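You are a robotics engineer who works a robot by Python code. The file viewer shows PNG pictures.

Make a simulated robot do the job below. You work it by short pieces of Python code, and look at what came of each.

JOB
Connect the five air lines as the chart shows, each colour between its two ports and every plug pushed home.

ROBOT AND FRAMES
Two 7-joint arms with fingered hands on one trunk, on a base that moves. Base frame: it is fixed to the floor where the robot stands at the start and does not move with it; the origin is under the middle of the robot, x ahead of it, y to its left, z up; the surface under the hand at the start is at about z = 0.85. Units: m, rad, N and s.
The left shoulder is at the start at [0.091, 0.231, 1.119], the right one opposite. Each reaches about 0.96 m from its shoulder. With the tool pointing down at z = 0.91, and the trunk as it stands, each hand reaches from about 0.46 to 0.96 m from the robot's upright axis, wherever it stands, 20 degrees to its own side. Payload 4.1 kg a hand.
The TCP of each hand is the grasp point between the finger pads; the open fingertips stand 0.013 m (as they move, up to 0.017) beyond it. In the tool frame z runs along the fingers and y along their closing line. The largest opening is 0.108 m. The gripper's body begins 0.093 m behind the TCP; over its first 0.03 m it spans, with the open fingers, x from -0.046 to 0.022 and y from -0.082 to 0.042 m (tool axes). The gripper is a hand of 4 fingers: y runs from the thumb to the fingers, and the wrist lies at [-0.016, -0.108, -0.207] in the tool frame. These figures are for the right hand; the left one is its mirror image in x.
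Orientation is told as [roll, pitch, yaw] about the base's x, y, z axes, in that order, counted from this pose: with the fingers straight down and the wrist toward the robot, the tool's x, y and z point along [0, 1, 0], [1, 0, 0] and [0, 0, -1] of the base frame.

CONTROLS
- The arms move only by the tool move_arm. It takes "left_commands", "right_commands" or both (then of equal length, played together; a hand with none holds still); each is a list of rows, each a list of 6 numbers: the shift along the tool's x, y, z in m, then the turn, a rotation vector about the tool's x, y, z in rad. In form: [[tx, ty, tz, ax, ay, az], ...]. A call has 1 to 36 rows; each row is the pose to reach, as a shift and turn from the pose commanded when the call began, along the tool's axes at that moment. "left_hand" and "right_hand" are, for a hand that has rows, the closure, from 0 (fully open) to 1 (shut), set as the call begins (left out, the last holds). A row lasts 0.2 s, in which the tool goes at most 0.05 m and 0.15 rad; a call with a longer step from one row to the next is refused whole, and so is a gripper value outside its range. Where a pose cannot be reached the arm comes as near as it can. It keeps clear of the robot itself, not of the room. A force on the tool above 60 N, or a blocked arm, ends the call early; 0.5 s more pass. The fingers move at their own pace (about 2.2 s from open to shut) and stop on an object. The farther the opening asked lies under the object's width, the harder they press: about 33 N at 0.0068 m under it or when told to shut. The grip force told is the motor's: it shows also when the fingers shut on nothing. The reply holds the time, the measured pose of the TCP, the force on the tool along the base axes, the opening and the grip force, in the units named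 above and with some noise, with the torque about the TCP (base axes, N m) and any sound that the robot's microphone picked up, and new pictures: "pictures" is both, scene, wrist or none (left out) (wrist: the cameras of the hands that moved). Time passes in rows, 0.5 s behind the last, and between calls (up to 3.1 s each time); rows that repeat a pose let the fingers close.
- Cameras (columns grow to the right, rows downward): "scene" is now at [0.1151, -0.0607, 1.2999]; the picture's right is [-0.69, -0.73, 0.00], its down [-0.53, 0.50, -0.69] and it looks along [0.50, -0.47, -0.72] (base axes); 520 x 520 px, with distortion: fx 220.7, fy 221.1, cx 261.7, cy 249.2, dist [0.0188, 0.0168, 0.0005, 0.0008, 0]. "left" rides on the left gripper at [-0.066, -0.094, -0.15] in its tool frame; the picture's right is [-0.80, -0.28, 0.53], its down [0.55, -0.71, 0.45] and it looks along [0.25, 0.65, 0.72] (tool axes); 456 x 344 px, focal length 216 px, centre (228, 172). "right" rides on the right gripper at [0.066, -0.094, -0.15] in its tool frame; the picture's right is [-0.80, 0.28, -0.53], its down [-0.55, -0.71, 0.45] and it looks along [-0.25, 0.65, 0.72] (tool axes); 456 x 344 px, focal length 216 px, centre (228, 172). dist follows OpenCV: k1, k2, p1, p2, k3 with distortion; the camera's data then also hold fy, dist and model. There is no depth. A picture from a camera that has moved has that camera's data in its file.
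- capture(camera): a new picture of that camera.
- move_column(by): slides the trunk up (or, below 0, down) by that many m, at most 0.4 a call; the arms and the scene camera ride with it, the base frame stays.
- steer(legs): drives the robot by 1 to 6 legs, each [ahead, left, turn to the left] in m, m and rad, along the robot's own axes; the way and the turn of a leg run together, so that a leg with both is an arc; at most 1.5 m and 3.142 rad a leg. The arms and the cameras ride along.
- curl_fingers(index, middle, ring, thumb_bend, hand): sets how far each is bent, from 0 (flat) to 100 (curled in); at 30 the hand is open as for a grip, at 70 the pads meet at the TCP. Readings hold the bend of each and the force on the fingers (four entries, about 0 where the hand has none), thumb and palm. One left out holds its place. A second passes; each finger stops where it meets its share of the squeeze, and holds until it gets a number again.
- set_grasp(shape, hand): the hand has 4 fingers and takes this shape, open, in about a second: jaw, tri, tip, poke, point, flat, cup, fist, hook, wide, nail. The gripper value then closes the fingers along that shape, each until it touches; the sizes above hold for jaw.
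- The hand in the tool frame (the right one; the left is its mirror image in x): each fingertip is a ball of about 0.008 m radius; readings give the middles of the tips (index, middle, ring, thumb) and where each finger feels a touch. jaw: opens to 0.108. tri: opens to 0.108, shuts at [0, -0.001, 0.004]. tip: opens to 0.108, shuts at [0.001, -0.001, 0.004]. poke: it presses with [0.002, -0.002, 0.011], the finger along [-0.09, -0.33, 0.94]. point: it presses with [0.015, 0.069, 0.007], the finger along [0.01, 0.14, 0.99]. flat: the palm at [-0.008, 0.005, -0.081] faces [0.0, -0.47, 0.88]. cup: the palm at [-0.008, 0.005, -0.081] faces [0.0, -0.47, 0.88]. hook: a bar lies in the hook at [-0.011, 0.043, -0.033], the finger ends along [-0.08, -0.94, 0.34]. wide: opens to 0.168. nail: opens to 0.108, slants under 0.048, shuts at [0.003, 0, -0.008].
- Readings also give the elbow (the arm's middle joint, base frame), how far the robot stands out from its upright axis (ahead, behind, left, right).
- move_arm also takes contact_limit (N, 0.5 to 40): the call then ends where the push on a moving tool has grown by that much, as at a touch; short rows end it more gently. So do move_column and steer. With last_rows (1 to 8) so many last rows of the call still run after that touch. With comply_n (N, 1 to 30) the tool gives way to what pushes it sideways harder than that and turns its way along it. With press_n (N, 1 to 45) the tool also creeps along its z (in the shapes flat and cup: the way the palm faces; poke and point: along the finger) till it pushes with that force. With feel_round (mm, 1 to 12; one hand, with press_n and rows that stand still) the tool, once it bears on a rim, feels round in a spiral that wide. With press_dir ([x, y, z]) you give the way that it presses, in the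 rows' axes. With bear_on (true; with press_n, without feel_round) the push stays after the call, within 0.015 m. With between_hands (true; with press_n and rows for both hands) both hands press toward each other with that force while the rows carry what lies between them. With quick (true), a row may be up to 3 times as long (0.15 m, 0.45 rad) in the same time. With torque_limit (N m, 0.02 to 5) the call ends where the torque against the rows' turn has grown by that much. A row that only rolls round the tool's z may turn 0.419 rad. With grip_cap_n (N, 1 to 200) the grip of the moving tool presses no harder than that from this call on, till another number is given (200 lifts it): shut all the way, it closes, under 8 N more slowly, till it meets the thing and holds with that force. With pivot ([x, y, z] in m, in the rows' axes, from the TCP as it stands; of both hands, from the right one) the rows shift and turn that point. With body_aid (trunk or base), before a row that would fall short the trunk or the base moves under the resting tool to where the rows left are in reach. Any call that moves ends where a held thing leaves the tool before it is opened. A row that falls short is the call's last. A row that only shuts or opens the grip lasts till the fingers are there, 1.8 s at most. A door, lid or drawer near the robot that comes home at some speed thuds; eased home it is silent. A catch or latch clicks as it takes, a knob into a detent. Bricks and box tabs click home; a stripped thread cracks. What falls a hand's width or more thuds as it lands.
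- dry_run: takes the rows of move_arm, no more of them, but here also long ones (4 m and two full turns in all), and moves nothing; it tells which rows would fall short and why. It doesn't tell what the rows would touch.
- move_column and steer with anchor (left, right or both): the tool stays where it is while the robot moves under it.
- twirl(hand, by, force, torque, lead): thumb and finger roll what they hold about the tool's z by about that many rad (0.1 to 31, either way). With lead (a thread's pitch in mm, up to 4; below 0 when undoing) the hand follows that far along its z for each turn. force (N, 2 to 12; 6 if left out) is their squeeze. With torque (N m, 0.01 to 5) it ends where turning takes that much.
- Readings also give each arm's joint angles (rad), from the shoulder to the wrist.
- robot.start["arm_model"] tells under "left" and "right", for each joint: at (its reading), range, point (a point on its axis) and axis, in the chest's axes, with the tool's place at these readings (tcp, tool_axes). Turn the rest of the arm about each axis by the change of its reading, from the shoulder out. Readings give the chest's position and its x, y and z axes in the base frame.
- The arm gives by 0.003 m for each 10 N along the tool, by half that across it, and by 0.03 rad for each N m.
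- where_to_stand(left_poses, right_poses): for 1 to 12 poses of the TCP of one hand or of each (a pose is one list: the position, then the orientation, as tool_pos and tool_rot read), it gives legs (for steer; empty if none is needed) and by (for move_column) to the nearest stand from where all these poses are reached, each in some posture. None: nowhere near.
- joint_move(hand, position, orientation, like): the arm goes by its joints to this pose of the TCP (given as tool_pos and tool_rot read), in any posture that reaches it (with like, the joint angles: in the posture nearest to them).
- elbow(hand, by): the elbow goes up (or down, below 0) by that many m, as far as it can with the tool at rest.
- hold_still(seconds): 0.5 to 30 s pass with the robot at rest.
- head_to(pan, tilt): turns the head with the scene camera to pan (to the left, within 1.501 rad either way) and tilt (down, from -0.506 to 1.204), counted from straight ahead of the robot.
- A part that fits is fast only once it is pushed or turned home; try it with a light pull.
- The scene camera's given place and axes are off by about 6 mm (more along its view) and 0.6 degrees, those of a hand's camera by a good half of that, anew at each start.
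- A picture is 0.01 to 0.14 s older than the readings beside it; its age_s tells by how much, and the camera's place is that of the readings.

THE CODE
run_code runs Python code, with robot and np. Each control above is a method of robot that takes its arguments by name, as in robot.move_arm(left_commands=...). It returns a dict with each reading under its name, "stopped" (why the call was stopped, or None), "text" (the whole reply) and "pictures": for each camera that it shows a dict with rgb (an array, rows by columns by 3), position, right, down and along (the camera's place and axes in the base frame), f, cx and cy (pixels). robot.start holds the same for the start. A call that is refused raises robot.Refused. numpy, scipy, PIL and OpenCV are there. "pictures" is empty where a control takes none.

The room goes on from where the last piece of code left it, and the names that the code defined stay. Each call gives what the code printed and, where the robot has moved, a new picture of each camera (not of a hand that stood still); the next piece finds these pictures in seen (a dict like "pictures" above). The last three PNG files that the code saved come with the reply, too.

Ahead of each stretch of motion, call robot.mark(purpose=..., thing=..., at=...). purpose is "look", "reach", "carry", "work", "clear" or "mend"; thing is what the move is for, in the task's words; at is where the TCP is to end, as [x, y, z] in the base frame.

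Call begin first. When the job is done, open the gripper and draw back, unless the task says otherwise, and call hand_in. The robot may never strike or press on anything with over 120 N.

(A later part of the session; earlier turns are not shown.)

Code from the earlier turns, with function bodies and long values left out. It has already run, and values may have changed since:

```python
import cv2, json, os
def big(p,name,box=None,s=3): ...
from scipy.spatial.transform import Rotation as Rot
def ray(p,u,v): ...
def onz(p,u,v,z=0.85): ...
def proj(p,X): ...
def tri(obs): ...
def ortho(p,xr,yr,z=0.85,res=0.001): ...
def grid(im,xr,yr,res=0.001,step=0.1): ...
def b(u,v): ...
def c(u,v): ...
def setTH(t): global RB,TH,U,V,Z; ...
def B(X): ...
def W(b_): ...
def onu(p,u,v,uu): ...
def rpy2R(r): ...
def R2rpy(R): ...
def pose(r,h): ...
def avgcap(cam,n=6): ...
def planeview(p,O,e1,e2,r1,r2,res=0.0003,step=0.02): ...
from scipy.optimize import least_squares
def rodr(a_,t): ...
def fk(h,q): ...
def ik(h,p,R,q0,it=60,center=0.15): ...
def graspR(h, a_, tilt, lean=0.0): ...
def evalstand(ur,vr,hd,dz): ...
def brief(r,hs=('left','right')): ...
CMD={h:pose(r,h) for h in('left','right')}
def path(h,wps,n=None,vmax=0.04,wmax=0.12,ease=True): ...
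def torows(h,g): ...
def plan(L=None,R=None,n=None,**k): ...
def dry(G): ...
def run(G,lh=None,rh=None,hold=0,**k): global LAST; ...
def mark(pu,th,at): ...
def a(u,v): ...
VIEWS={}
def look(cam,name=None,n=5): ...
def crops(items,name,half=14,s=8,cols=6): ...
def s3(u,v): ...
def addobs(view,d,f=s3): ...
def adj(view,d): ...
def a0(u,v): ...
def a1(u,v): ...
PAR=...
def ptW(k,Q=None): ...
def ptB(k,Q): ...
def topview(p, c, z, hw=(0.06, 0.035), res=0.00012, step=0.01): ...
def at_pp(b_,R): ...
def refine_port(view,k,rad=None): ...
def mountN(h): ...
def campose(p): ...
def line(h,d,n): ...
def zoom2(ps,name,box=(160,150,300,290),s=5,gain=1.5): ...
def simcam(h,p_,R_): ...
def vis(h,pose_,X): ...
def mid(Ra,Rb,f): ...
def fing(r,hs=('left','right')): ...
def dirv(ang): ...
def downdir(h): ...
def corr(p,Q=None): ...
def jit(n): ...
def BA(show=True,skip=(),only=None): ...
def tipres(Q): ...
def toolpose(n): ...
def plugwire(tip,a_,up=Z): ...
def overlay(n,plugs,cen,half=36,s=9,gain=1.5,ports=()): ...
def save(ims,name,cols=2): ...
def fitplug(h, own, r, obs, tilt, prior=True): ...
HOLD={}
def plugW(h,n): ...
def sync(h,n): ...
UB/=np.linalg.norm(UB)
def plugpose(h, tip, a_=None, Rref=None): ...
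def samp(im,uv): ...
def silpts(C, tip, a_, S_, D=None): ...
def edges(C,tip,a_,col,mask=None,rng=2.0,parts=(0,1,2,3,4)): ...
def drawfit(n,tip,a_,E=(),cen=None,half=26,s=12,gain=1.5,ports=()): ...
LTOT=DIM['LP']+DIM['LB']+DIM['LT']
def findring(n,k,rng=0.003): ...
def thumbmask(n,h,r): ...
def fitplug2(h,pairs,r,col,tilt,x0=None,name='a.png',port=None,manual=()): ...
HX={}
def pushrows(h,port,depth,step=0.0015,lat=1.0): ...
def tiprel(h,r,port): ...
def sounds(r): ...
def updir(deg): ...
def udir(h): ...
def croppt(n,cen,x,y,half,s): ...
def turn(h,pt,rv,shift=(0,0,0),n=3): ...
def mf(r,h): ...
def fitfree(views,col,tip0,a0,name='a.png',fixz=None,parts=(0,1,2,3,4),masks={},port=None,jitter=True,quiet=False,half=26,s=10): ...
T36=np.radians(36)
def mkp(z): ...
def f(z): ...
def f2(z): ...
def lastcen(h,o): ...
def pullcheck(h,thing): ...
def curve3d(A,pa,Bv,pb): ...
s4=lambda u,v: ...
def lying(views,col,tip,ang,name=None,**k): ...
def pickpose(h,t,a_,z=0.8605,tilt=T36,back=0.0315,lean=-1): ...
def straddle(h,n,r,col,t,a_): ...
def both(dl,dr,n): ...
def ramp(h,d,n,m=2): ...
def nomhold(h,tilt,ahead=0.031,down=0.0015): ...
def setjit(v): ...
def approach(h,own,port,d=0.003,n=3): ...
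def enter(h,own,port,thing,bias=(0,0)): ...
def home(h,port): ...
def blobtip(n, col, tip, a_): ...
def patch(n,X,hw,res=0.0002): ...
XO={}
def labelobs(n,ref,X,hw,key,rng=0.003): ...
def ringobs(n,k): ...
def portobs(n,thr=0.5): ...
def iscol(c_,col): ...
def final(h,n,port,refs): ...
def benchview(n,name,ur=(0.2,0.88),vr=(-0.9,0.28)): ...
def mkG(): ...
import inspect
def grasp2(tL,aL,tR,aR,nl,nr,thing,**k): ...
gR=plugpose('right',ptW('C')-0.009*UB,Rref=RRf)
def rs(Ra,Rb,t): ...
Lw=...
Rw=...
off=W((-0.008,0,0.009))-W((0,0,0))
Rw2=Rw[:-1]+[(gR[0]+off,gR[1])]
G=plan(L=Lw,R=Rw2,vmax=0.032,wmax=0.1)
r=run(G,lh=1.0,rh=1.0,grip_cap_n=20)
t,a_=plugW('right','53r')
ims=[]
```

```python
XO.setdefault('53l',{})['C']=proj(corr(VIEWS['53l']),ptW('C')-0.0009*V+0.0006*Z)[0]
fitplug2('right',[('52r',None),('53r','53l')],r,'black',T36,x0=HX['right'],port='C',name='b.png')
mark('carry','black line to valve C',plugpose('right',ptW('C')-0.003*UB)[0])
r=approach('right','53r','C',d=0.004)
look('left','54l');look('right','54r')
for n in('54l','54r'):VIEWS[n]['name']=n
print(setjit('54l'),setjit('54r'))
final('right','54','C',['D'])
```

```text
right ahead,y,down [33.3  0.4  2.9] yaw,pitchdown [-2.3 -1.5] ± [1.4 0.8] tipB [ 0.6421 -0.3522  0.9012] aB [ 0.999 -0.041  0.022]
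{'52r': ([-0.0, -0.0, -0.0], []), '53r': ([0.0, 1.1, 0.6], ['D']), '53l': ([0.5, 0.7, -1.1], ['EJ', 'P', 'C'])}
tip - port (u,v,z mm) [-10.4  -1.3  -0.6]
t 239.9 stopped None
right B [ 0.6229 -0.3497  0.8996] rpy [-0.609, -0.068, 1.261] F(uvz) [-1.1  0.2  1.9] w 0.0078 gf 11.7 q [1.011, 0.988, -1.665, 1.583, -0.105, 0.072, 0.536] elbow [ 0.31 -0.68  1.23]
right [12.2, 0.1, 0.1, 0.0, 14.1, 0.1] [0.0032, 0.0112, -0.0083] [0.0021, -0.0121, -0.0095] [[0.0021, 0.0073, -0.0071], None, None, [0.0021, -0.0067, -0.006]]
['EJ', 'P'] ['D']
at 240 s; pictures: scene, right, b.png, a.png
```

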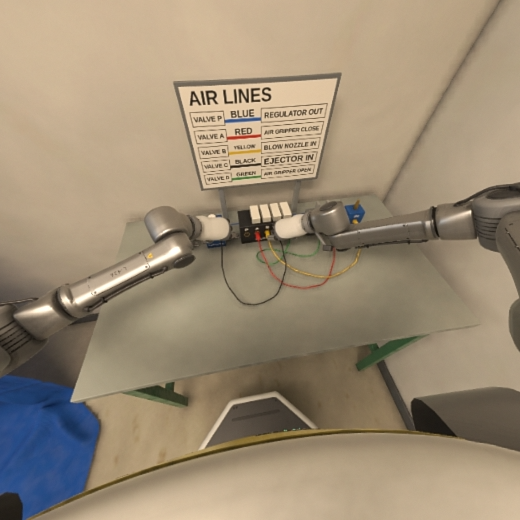

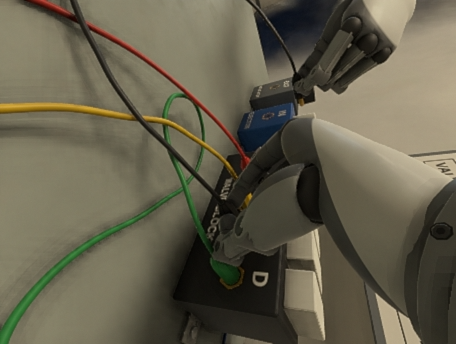

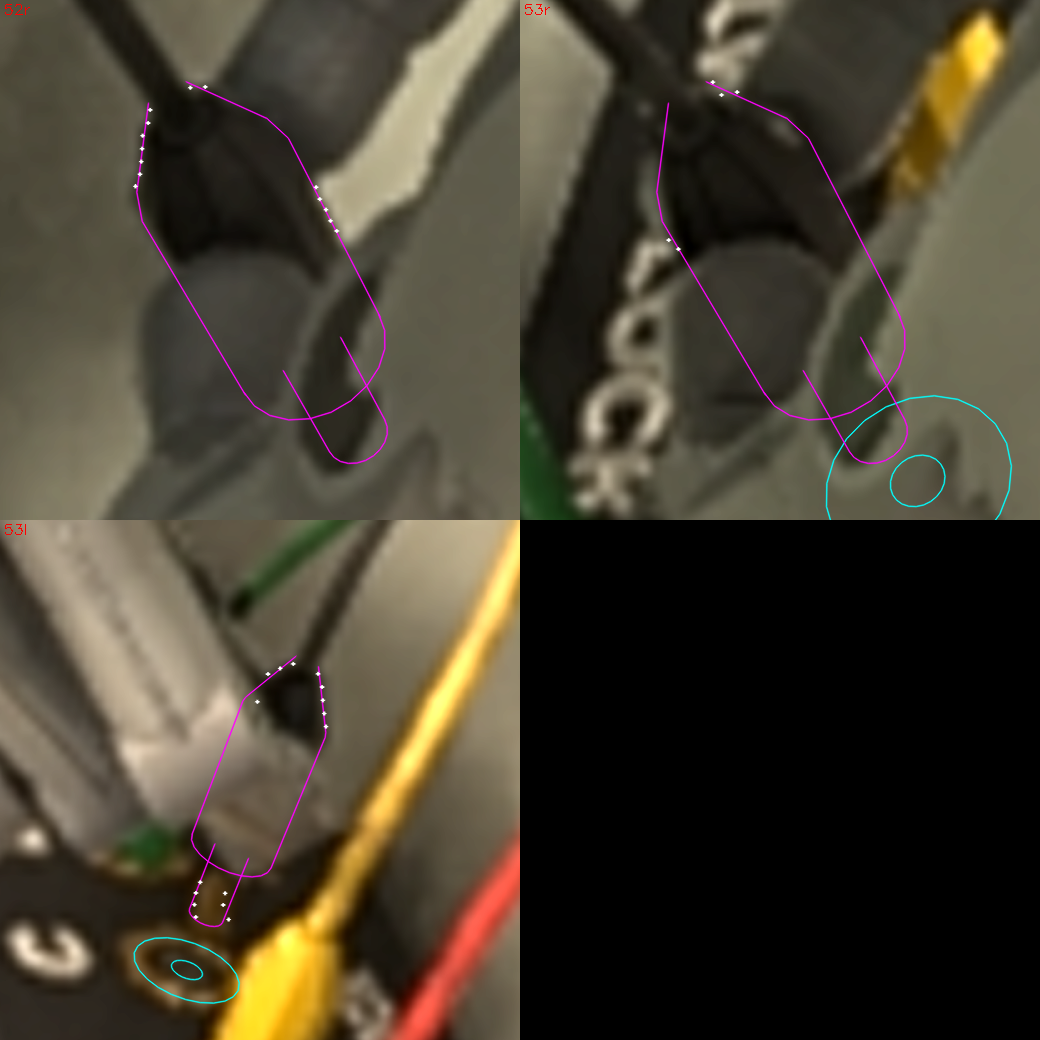

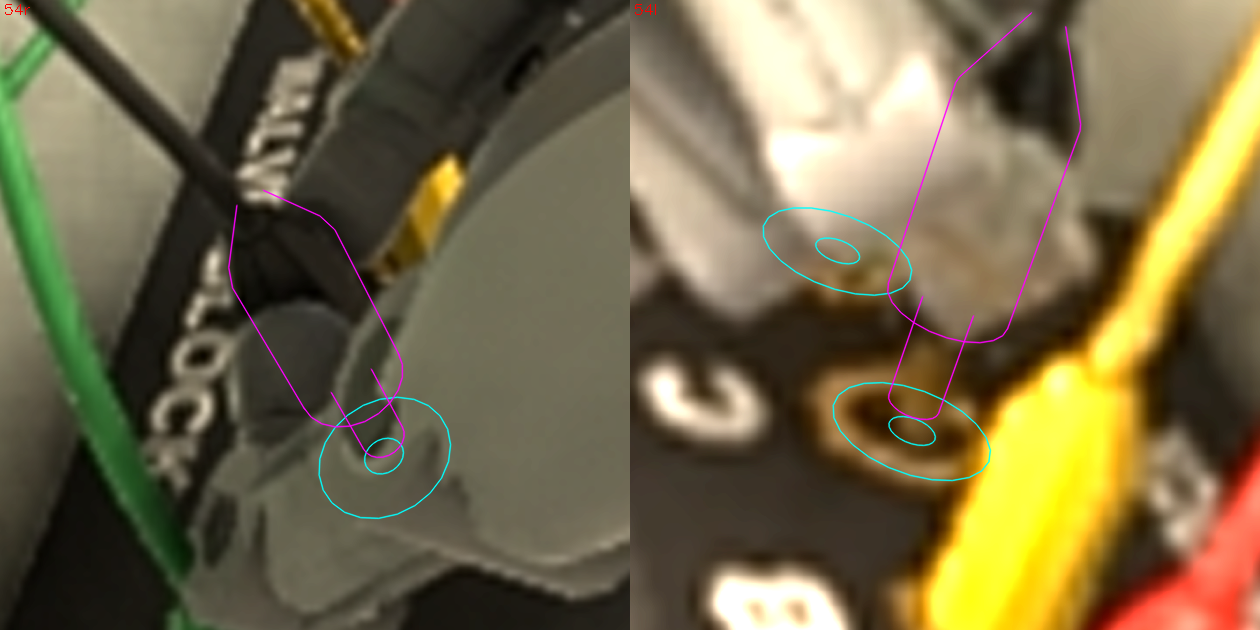

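```python
def mforce(h,n=8):
    rs_=[robot.capture(camera=h) for _ in range(n)]
    F=np.array([B(x[h+'_wrist_force']) for x in rs_]);print(h,'F',F.mean(0).round(2),'sd',F.std(0).round(2));fing(rs_[-1],[h]);return rs_[-1]
x=mforce('right')
XO.setdefault('54l',{})['C']=croppt('54l',plugW('right','54r')[0]-0.012*plugW('right','54r')[1],903-630,421,21,15)
fitplug2('right',[('52r',None),('54r','54l')],r,'black',T36,x0=HX['right'],port='C',name='b.png')
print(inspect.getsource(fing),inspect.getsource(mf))
```

```text
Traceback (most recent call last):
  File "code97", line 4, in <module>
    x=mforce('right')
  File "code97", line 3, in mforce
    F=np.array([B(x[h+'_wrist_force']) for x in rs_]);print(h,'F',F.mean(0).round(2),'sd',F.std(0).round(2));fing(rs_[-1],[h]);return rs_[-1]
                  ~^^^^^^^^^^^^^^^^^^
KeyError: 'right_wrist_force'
at 240 s; pictures: none, as the robot has not moved
```

```python
x=robot.hold_still(seconds=1.0);brief(x,['right']);fing(x,['right']);print(mf(x,'right'))
XO.setdefault('54l',{})['C']=croppt('54l',plugW('right','54r')[0]-0.012*plugW('right','54r')[1],903-630,421,21,15)
fitplug2('right',[('52r',None),('54r','54l')],r,'black',T36,x0=HX['right'],port='C',name='b.png')
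```

```text
t 240.9 stopped None
right B [ 0.6228 -0.35    0.8995] rpy [-0.609, -0.068, 1.262] F(uvz) [-1.5 -0.3  1.6] w 0.0069 gf 19.8 q [1.011, 0.988, -1.667, 1.583, -0.105, 0.072, 0.536] elbow [ 0.31 -0.68  1.23]
right [18.1, 0.1, 0.0, 0.0, 19.7, 0.0] [0.0026, 0.0123, -0.0066] [0.0021, -0.0121, -0.0095] [[0.0011, 0.0074, -0.0052], None, None, [0.0001, -0.0065, -0.0039]]
[-1.5  0.4  1.4]
right ahead,y,down [33.1 -0.1  2.7] yaw,pitchdown [-0.7 -2.8] ± [1.7 1.2] tipB [ 0.6483 -0.3503  0.9038] aB [0.999 0.025 0.027]
{'52r': ([0.0, -0.0, -0.0], []), '54r': ([-0.4, -0.1, -0.8], ['D']), '54l': ([1.0, 0.5, -1.3], ['EJ', 'P', 'C'])}
tip - port (u,v,z mm) [-4.2  0.6  2. ]
at 241 s; pictures: scene, b.png
```

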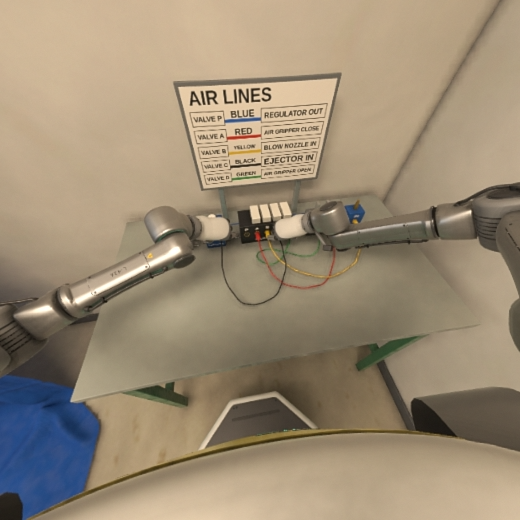

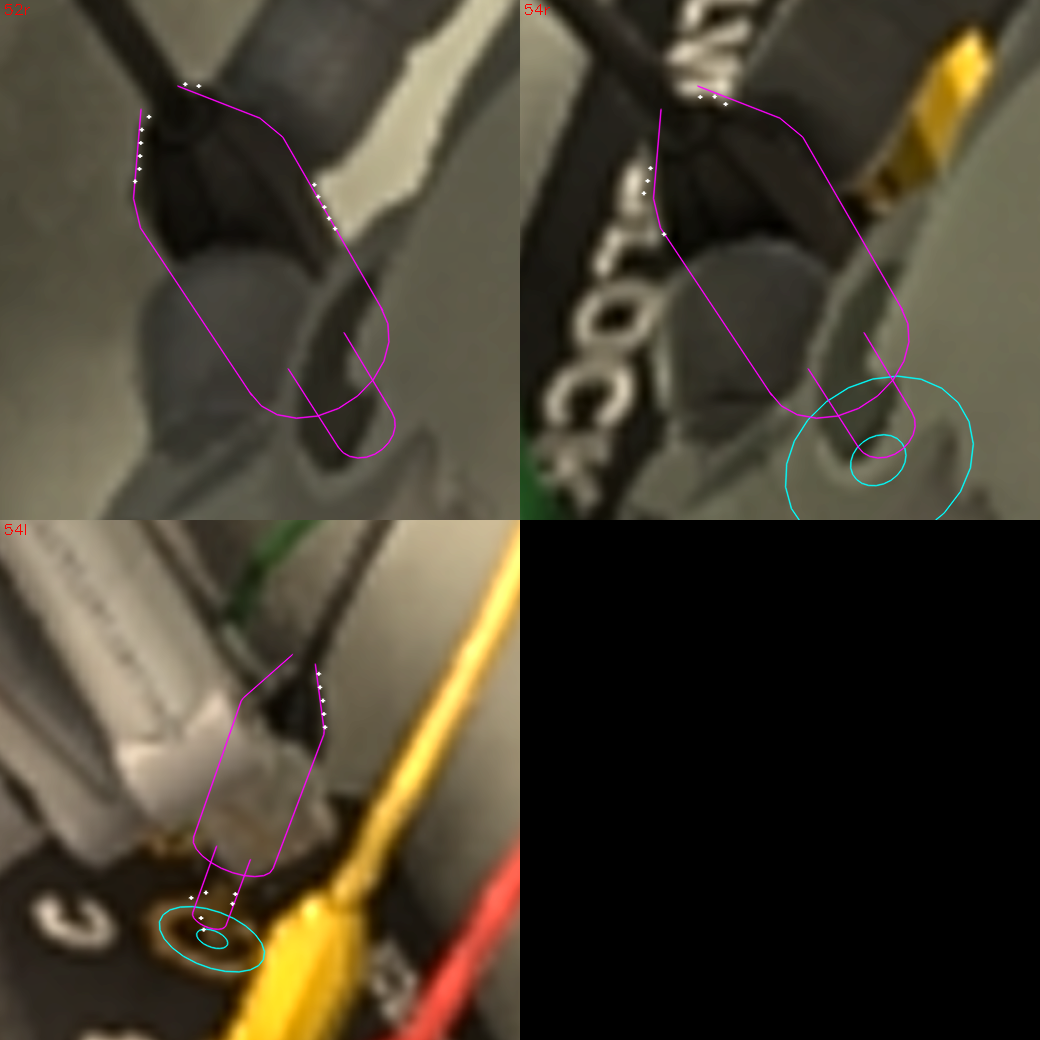

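```python
look('left','55l');look('right','55r');look('scene','55s')
for n in('55l','55r','55s'):VIEWS[n]['name']=n
ims=[overlay('55r',[(ptW('D')+0.0132*UB,UB),(ptW('B')+0.0132*UB,UB)],ptW('C')-0.03*UB,half=75,s=4,gain=1.8),
     overlay('55l',[(ptW('D')+0.0132*UB,UB),(ptW('B')+0.0132*UB,UB)],ptW('C')-0.03*UB+0.01*Z,half=50,s=6,gain=1.4)]
pl=campose(VIEWS['55l'])
ims.append(overlay('55r',[],pl[0]-0.03*pl[1][:,2],half=50,s=6,gain=1.8))
ims.append(overlay('55s',[],ptW('C')-0.03*UB,half=25,s=12,gain=1.2))
save(ims,'a.png',2)
print({k:x[k] for k in x if 'right' in k and ('touch' in k or 'finger' in k or 'torque' in k)})
```

```text
{'right_wrist_torque': [-0.06, 0.0, -0.04], 'right_finger forces': [18.1, 0.1, 0.0, 0.0, 19.7, 0.0], 'right_fingertips': [[0.0026, 0.0123, -0.0066], [-0.0088, -0.0023, -0.0624], [-0.0269, -0.0048, -0.0711], [0.0021, -0.0121, -0.0095]], 'right_touch': [[0.0011, 0.0074, -0.0052], None, None, [0.0001, -0.0065, -0.0039]]}
at 241 s; pictures: a.png
```

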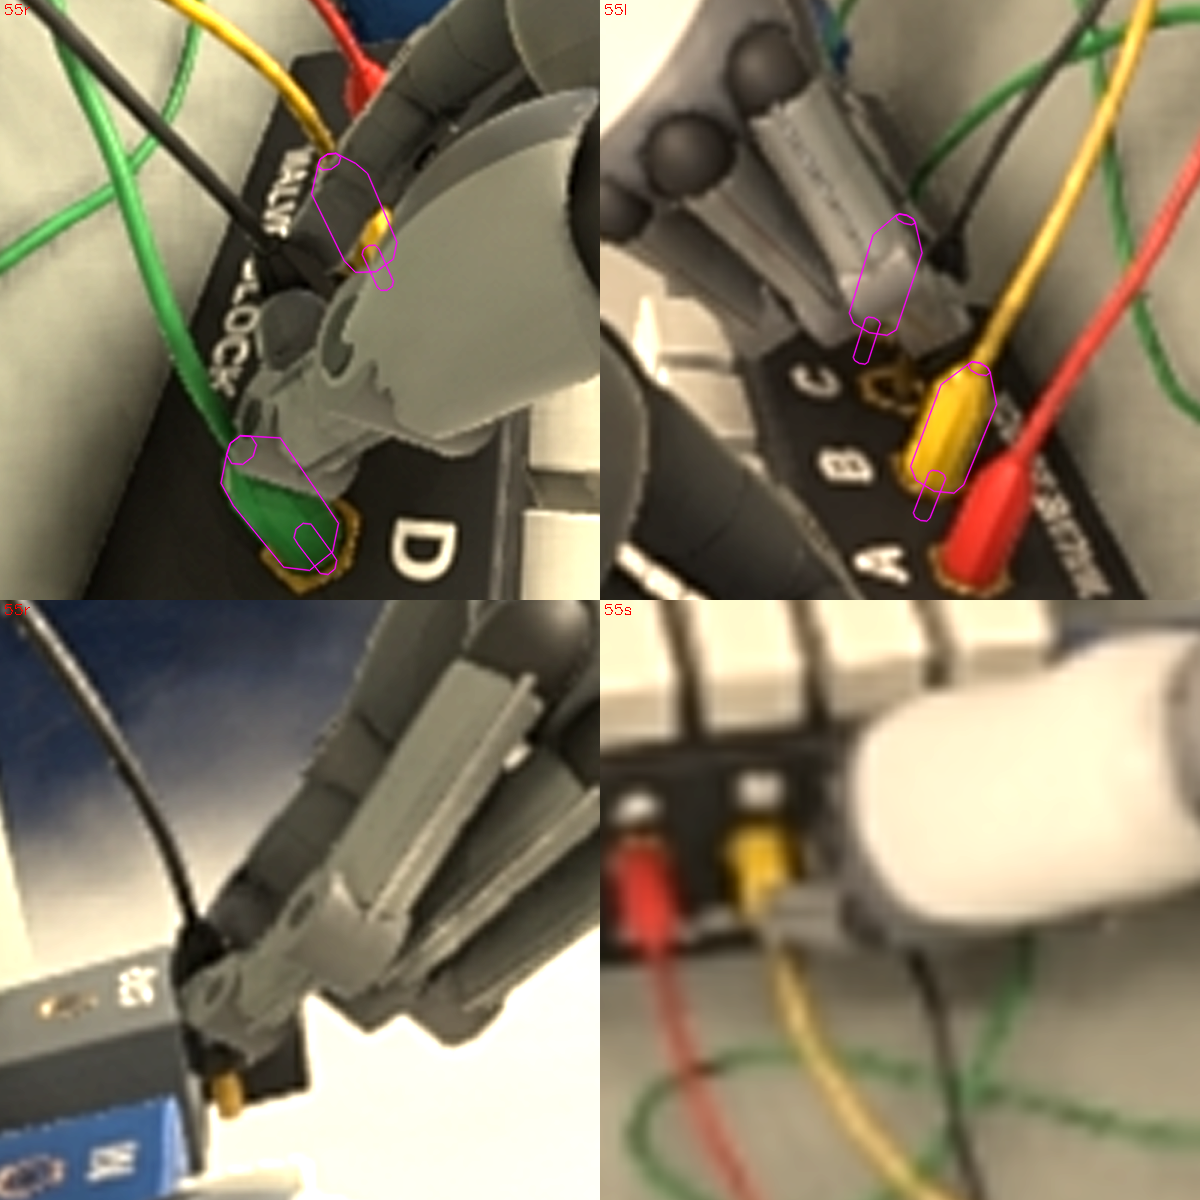

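```python
C=corr(VIEWS['55l'])
print('cam',B(C['position'])-B(ptW('C')))
ims=[]
for yy in (0.025,0.035):
    ims.append(np.clip(planeview(C,ptW('C')+yy*V,UB,-Z,(-0.08,0.02),(-0.06,0.03),res=0.00018,step=0.01)*1.5,0,255).astype(np.uint8))
C2=corr(VIEWS['55r'])
print('cam',B(C2['position'])-B(ptW('C')))
ims.append(np.clip(planeview(C2,ptW('C')+0.005*Z,-V,-UB,(-0.05,0.05),(-0.01,0.08),res=0.00018,step=0.01)*2.0,0,255).astype(np.uint8))
C3=corr(VIEWS['55s'])
print('cam',B(C3['position'])-B(ptW('C')))
ims.append(np.clip(planeview(C3,ptW('C')+0.01*Z,-V,-UB,(-0.06,0.04),(-0.01,0.08),res=0.00018,step=0.01)*1.3,0,255).astype(np.uint8))
h_=min(i.shape[0] for i in ims);w_=min(i.shape[1] for i in ims)
save([i[:h_,:w_] for i in ims],'a.png',2)
```

```text
cam [-0.1926  0.299   0.1379]
cam [-0.1695 -0.1076  0.081 ]
cam [-0.5586  0.151   0.6062]
at 241 s; pictures: a.png
```

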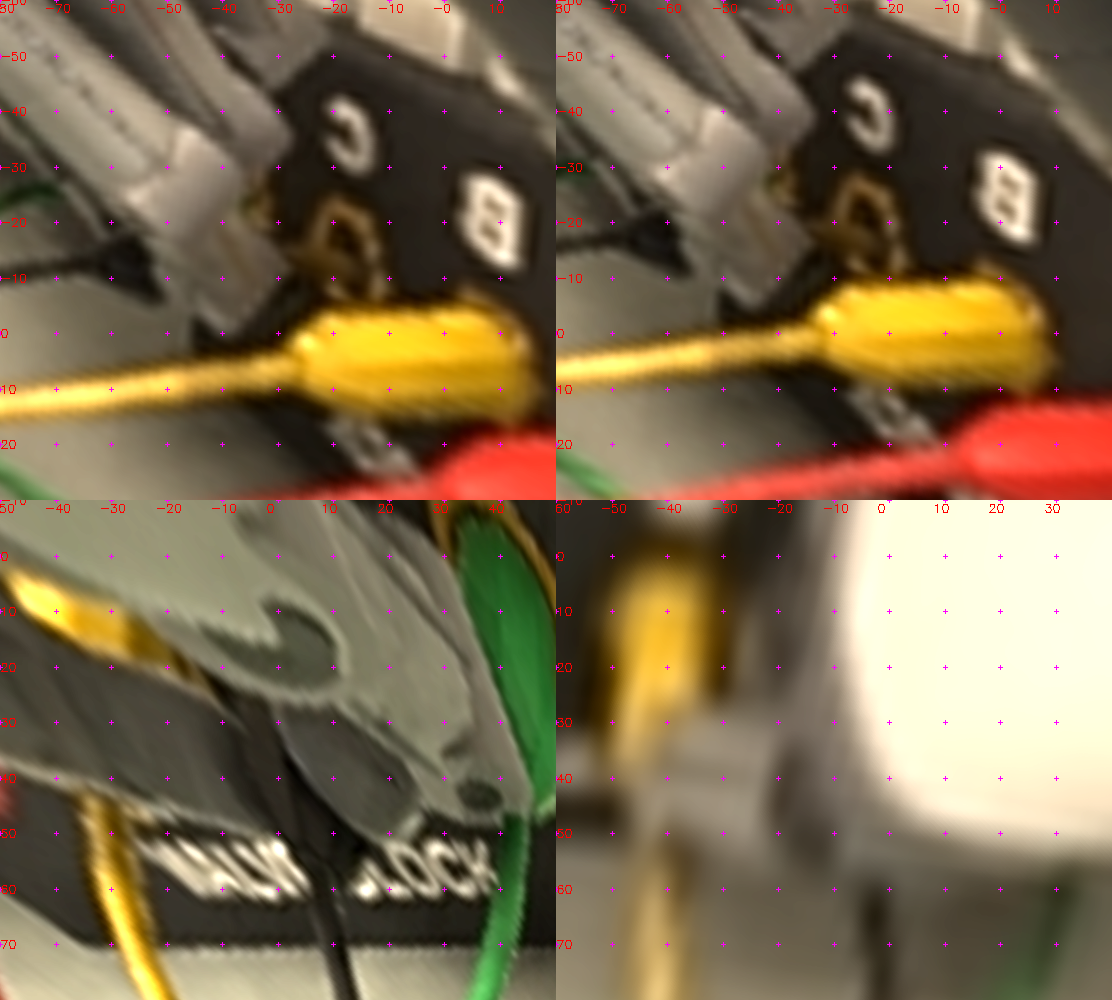

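```python
sync('right','55r')
g=plugpose('right',ptW('C')-0.004*UB,Rref=graspR('right',UB,T36,np.radians(3.5)))
print(B(g[0])-B(CMD['right'][0]),np.degrees(Rot.from_matrix(CMD['right'][1].T@g[1]).magnitude()))
mark('carry','black line to valve C',g[0])
r=run(plan(R=[g],n=3),hold=2);brief(r,['right']);fing(r,['right']);print(mf(r,'right'))
look('left','56l');look('right','56r')
for n in('56l','56r'):VIEWS[n]['name']=n
print(setjit('56l'),setjit('56r'))
final('right','56','C',['D'])
```

```text
[-0.0002 -0.0003 -0.0021] 7.690817404498424
t 242.4 stopped None
right B [ 0.6232 -0.3497  0.897 ] rpy [-0.576, 0.066, 1.235] F(uvz) [ 0.5 -0.1 -0.1] w 0.0066 gf 8.7 q [1.199, 0.96, -1.897, 1.623, -0.072, -0.051, 0.623] elbow [ 0.34 -0.66  1.28]
right [9.1, 0.0, 0.0, 0.0, 7.9, 0.0] [0.0026, 0.0123, -0.0066] [0.001, -0.012, -0.0085] [[0.0029, 0.0067, -0.007], None, None, [0.0023, -0.0069, -0.0057]]
[ 0.2  0.2 -0.1]
['EJ'] ['D']
at 242 s; pictures: scene, right, a.png
```

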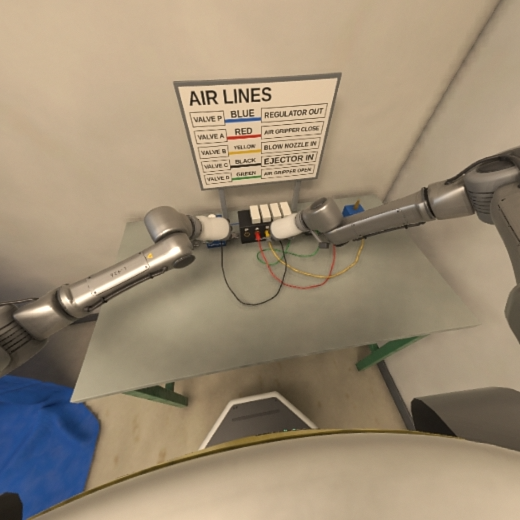

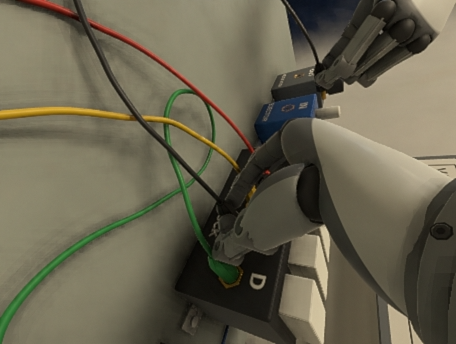

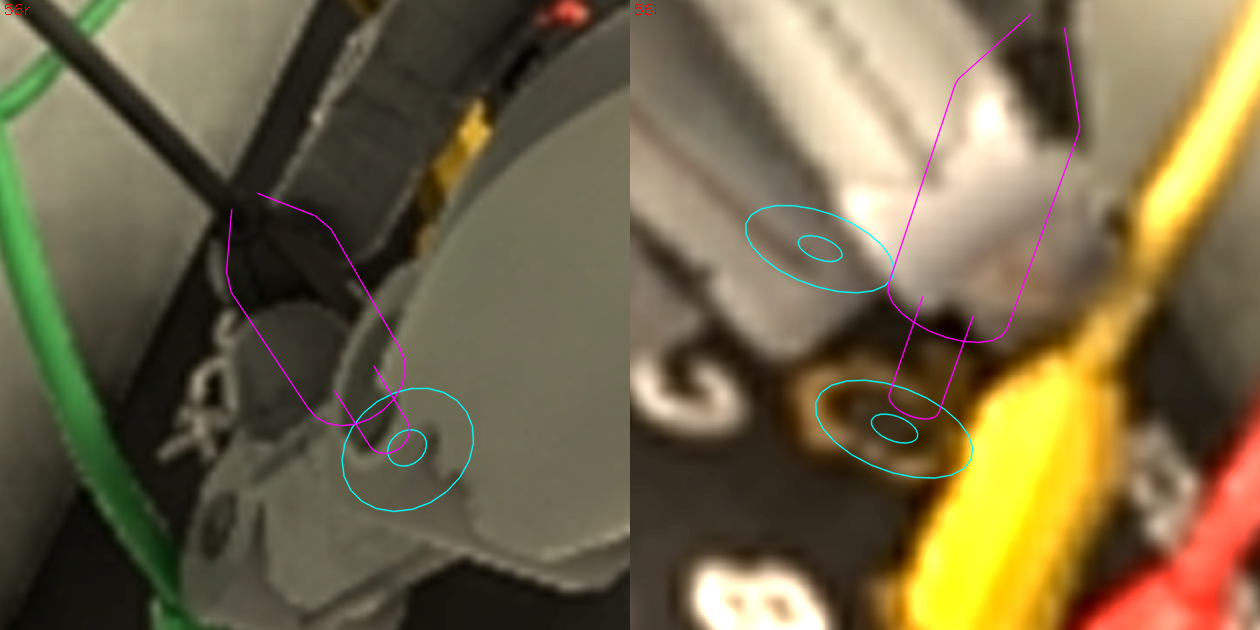

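```python
look('left','57l',n=10);look('right','57r',n=10)
for n in('57l','57r'):VIEWS[n]['name']=n;print(setjit(n),[round(PAR[f'j{n}_{i}']*1000,1) for i in range(3)])
def rawcrop(n,uv,half,s,gain,gamma=1.0):
    C=VIEWS[n];M=np.array([[1/s,0,uv[0]-half+0.5/s],[0,1/s,uv[1]-half+0.5/s]])
    im=cv2.warpAffine(C['rgb'].astype(np.float32),M,(2*half*s,2*half*s),flags=cv2.INTER_LANCZOS4|cv2.WARP_INVERSE_MAP)
    return (np.clip(im*gain/255,0,1)**gamma*255).astype(np.uint8)
uvl=proj(corr(VIEWS['57l']),ptW('C'))[0];uvr=proj(corr(VIEWS['57r']),ptW('D'))[0]
t,a_=plugW('right','57r');uvt=proj(corr(VIEWS['57r']),t-0.04*a_)[0]
print(uvl,uvr,uvt)
save([rawcrop('57l',uvl,15,20,2.6),rawcrop('57r',uvr,30,10,2.6),rawcrop('57r',uvt,20,15,4.5),rawcrop('52r',uvt,20,15,4.5)],'a.png',2)
```

```text
['EJ'] [np.float64(0.1), np.float64(0.7), np.float64(-0.4)]
['D'] [np.float64(-0.2), np.float64(1.2), np.float64(-0.4)]
[213.4662 129.394 ] [230.0463 273.8465] [224.9535 206.007 ]
at 242 s; pictures: a.png
```

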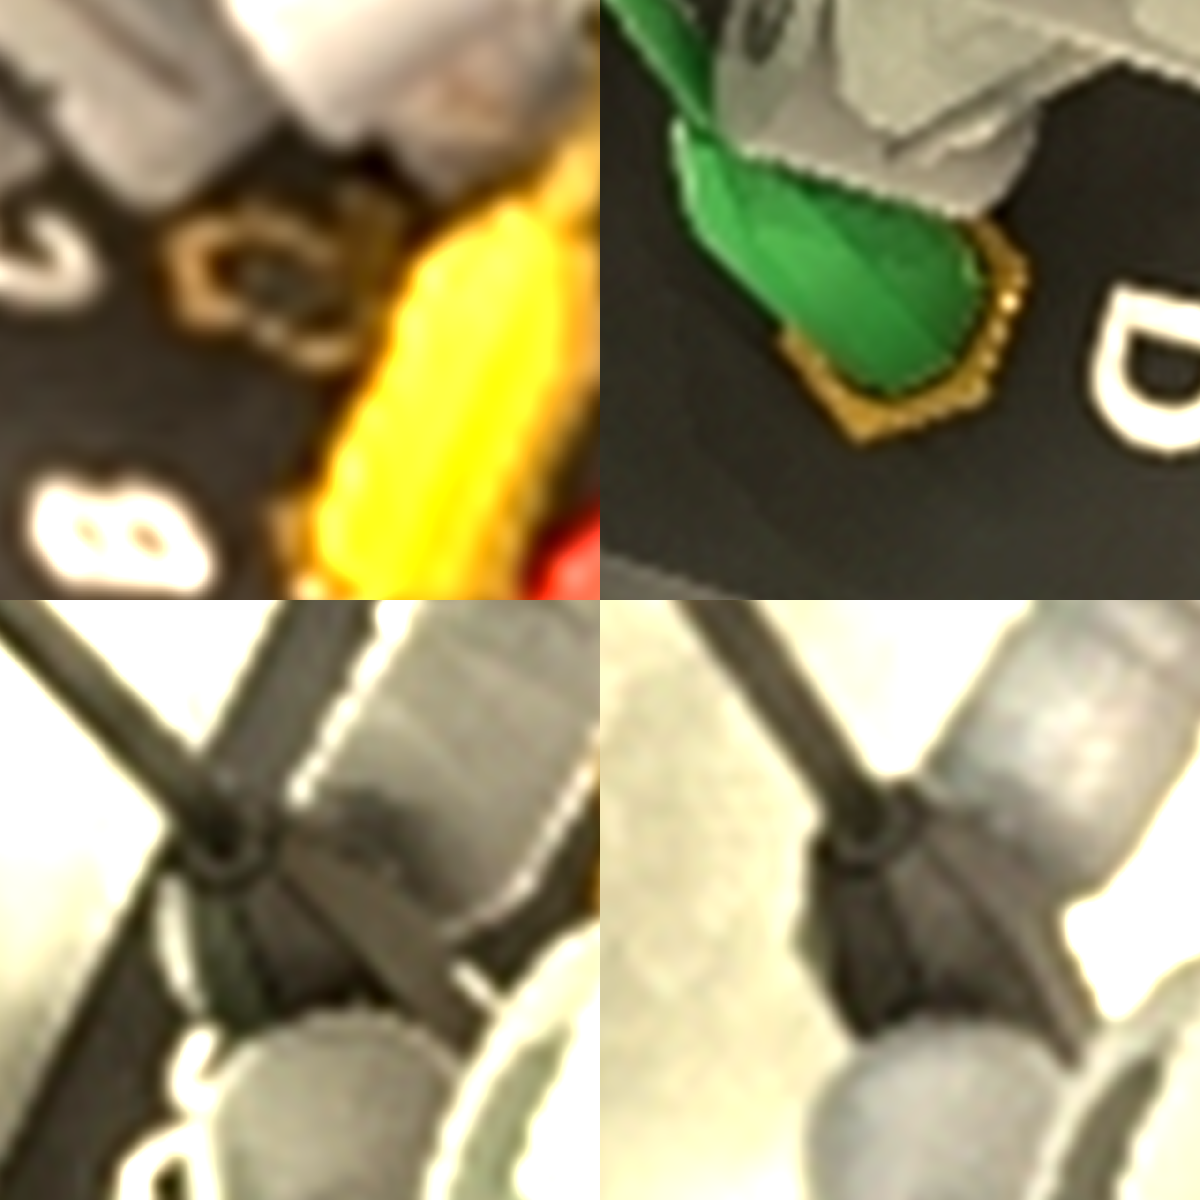

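```python
def fitman(h,own,r,pts,lines,x0,sig=(0.0015,0.0008,0.003,0.04,0.08),port=None,tilt=T36):
    # pts: (view,dist behind tip,uv,sigma); lines: (view,uv,sigma) point on the plug's axis
    ft=np.array(r[h+'_fingertips']);m=(ft[0]+ft[3])/2
    s_=-1 if h=='right' else 1
    a0=np.array([s_*np.cos(tilt),0,np.sin(tilt)]);d0=np.array([-s_*np.sin(tilt),0,np.cos(tilt)]);y0=np.array([0,1.,0])
    def mk(x):
        a_=a0+x[3]*y0+x[4]*d0;a_/=np.linalg.norm(a_);return m+x[1]*y0+x[2]*d0+x[0]*a_,a_
    def Wd(x):
        HOLD[h]=mk(x);return plugW(h,own)
    def f(x):
        t,a_=Wd(x);res=list((x-x0)/np.array(sig))
        for v,dd,uv,sg in pts: res+=list((proj(corr(VIEWS[v]),t-dd*a_)[0]-uv)/sg)
        for v,uv,sg in lines:
            P=proj(corr(VIEWS[v]),[t,t-0.04*a_]);d=P[1]-P[0];d/=np.linalg.norm(d);res.append((d[0]*(uv[1]-P[0][1])-d[1]*(uv[0]-P[0][0]))/sg)
        return res
    s=least_squares(f,np.array(x0,float),x_scale=[.001,.001,.001,.03,.03]);x=s.x;t,a_=Wd(x);HX[h]=x
    print('ahead,y,down',(x[:3]*1000).round(1),'yaw,pitchdown',np.degrees(x[3:]).round(1),'aB',B(a_).round(3),'res',s.fun.round(1))
    if port: print('tip - port',(B(t-ptW(port))*1000).round(1))
    return t,a_
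cp=lambda uv,x,y,half,s: np.array(uv)+np.array([x,y])/s-half
XO.setdefault('57l',{})['C']=cp(uvl,280,283,15,20);print(setjit('57l'),[round(PAR[f'j57l_{i}']*1000,1) for i in range(3)])
print(LTOT)
t,a_=fitman('right','57r',r,[('57r',LTOT,cp(uvt,222,230,20,15),0.4)],[('57l',cp(uvl,370,225,15,20),0.3)],np.array([0.033,0.0002,0.0029,-0.03,-0.02]),port='C')
save([drawfit('57r',t,a_,half=25,s=12,gain=3.5,ports=['C']),drawfit('57l',t,a_,half=25,s=12,gain=2.2,ports=['C','B'],cen=t-0.015*a_)],'a.png')
```

```text
['EJ', 'C'] [np.float64(0.8), np.float64(0.3), np.float64(-1.1)]
0.048435896435117705
ahead,y,down [34.3 -0.4  4.7] yaw,pitchdown [-0.6 -1.9] aB [ 1.     0.004 -0.019] res [ 0.8 -0.7  0.6  0.5 -0.2  0.1 -0.3  0. ]
tip - port [-1.1  0.1 -4.6]
at 242 s; pictures: a.png
```

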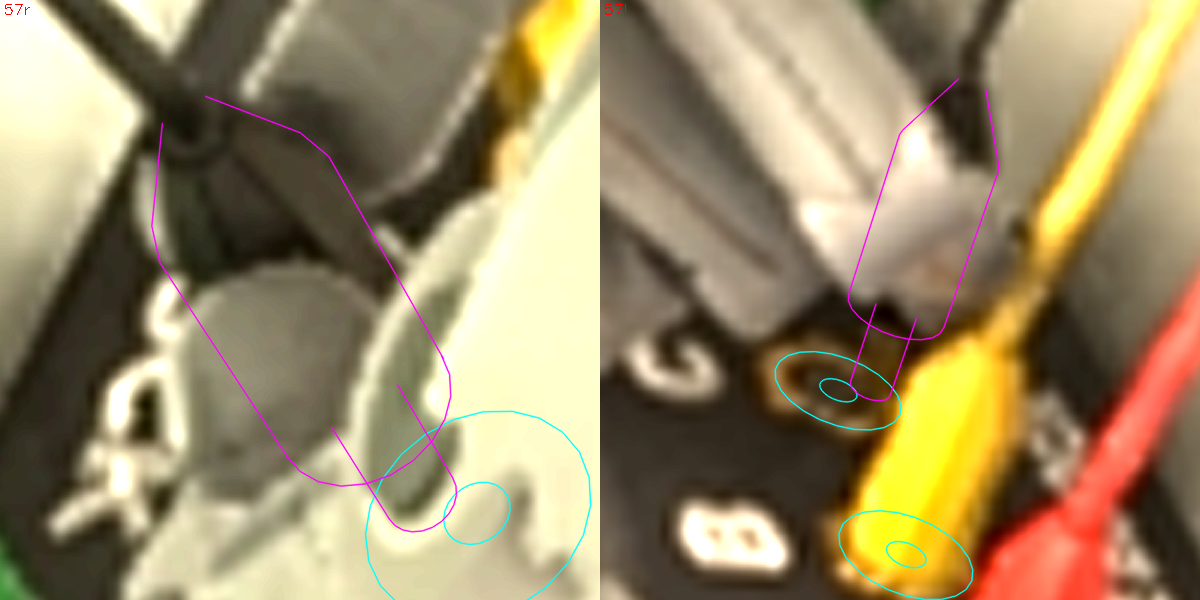

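```python
sync('right','57r')
g=plugpose('right',ptW('C')-0.0025*UB)
mark('carry','black line to valve C',g[0])
r=run(plan(R=[g],n=2),hold=1);brief(r,['right']);fing(r,['right'])
look('left','58l',n=8);look('right','58r',n=8)
for n in('58l','58r'):VIEWS[n]['name']=n;print(setjit(n),[round(PAR[f'j{n}_{i}']*1000,1) for i in range(3)])
uvl=proj(corr(VIEWS['58l']),ptW('C'))[0];t,a_=plugW('right','58r');uvt=proj(corr(VIEWS['58r']),t-0.04*a_)[0]
print((B(t-ptW('C'))*1000).round(1))
save([rawcrop('58l',uvl,15,20,2.6),rawcrop('58r',uvt,20,15,4.5),drawfit('58l',t,a_,half=25,s=12,gain=2.2,ports=['C','B'],cen=t-0.015*a_),drawfit('58r',t,a_,half=25,s=12,gain=3.5,ports=['C'])],'a.png',2)
```

```text
t 243.6 stopped None
right B [ 0.6221 -0.3524  0.9004] rpy [-0.597, 0.063, 1.23] F(uvz) [-0.6 -0.6 -0.2] w 0.0066 gf 9.2 q [1.183, 0.972, -1.874, 1.644, -0.089, -0.072, 0.616] elbow [ 0.33 -0.66  1.28]
right [9.0, 0.1, 0.0, 0.1, 7.8, 0.0] [0.0026, 0.0123, -0.0066] [0.0012, -0.0125, -0.0077] [[0.0031, 0.0078, -0.0071], None, None, [0.003, -0.0071, -0.0055]]
['EJ'] [np.float64(0.1), np.float64(0.7), np.float64(-0.4)]
['D'] [np.float64(-0.1), np.float64(-0.9), np.float64(-0.2)]
[-2.9 -0.2  0.5]
at 244 s; pictures: scene, right, a.png
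```

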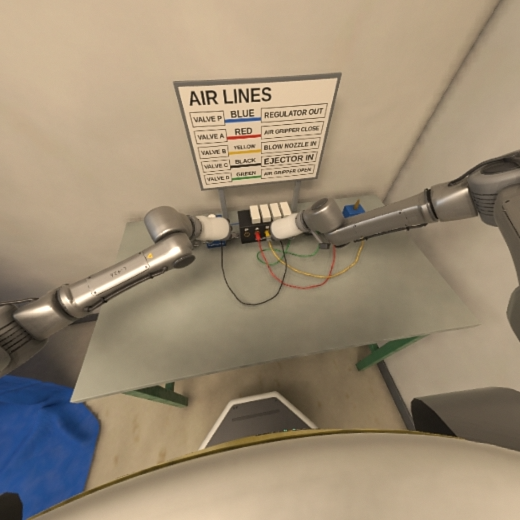

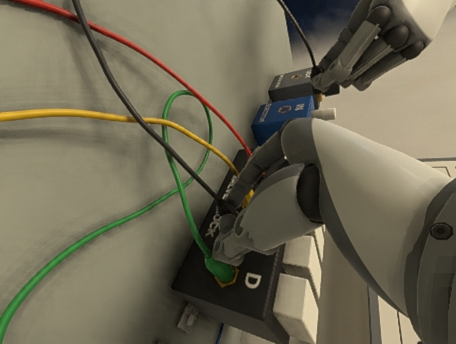

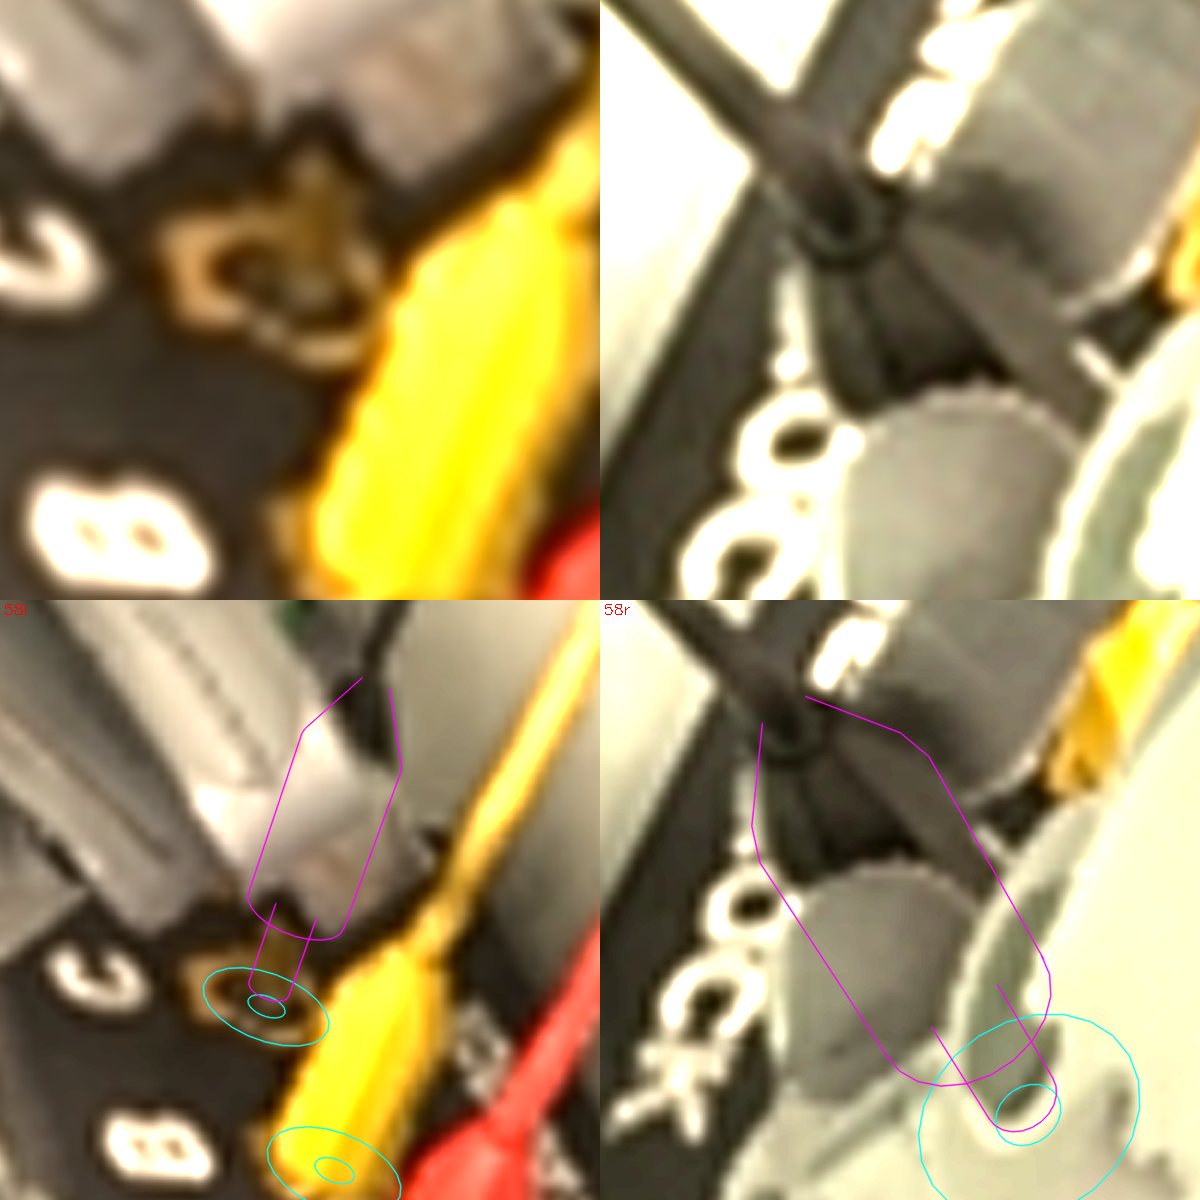

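```python
r,dep=enter('right','58r','C','black plug into valve C',bias=(0,0.0008))
```

```text
t 245.6 stopped stopped in row 7 (right hand): the force on the tool changed by as much as was asked; the commanded pose now lies on the row's line, as far along as the tool got
right B [ 0.6258 -0.3509  0.8997] rpy [-0.597, 0.063, 1.23] F(uvz) [-0.1  0.2 -0.6] w 0.0067 gf 17.9 q [1.185, 0.963, -1.874, 1.628, -0.082, -0.063, 0.614] elbow [ 0.33 -0.66  1.28]
right [15.4, 0.0, 0.1, 0.0, 14.2, 0.0] [0.0051, 0.0119, -0.0068] [0.002, -0.0116, -0.009] [[0.0041, 0.0073, -0.0065], None, None, [0.0019, -0.0074, -0.0051]]
depth mm 0.8 []
at 246 s; pictures: scene, right
```

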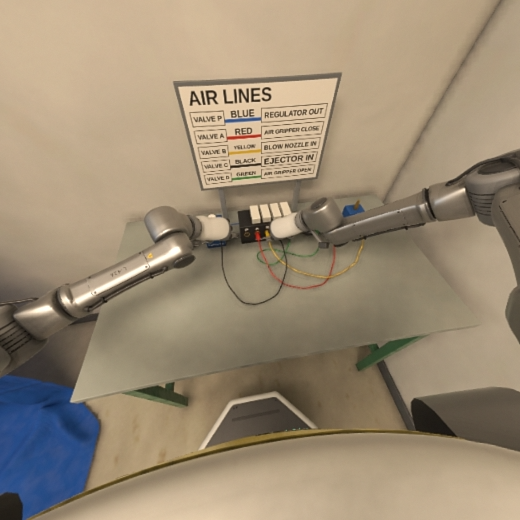

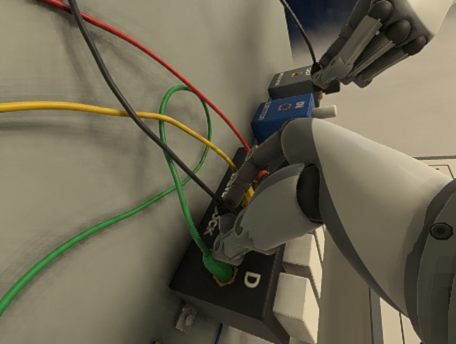

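```python
print(r['text'][:600])
look('left','59l',n=8);look('right','59r',n=8)
for n in('59l','59r'):VIEWS[n]['name']=n;print(setjit(n),[round(PAR[f'j{n}_{i}']*1000,1) for i in range(3)])
uvl=proj(corr(VIEWS['59l']),ptW('C'))[0];t,a_=plugW('right','59r');uvt=proj(corr(VIEWS['59r']),t-0.04*a_)[0]
print((B(t-ptW('C'))*1000).round(1))
save([rawcrop('59l',uvl,15,20,2.6),rawcrop('59r',uvt,20,15,4.5),drawfit('59l',t,a_,half=25,s=12,gain=2.2,ports=['C','B'],cen=t-0.015*a_),drawfit('59r',t,a_,half=25,s=12,gain=3.5,ports=['C'])],'a.png',2)
```

```text
t: 245.6
left_tool_pos: [0.5198, -0.3436, 0.9558]
left_tool_rot: [0.626, -0.001, -1.911]
left_wrist_force: [0.4, 0.0, -0.1]
left_wrist_torque: [0.0, 0.02, -0.01]
left_width: 0.0079
left_grip_force: 9.2
left_shape: nail
left_bend: [72.0, 100.0, 100.0, 29.0]
left_finger forces: [8.4, 0.1, 0.0, 0.1, 8.3, 0.0]
left_fingertips: [[-0.002, 0.0132, -0.0072], [0.0095, -0.0025, -0.0635], [0.0278, -0.0033, -0.0704], [-0.0024, -0.0115, -0.0093]]
left_touch: [[-0.003, 0.0092, -0.0073], -, -, [-0.0009, -0.0046, -0.0075]]
left_joint angles: [0.675, 0.641, -0.96, 1.929, 0.627, -0.871, -0.49]
left_elbow: [0.35
['EJ'] [np.float64(0.1), np.float64(0.7), np.float64(-0.4)]
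['D'] [np.float64(-0.0), np.float64(0.3), np.float64(-0.1)]
[ 2.   0.7 -0.9]
at 246 s; pictures: a.png
```

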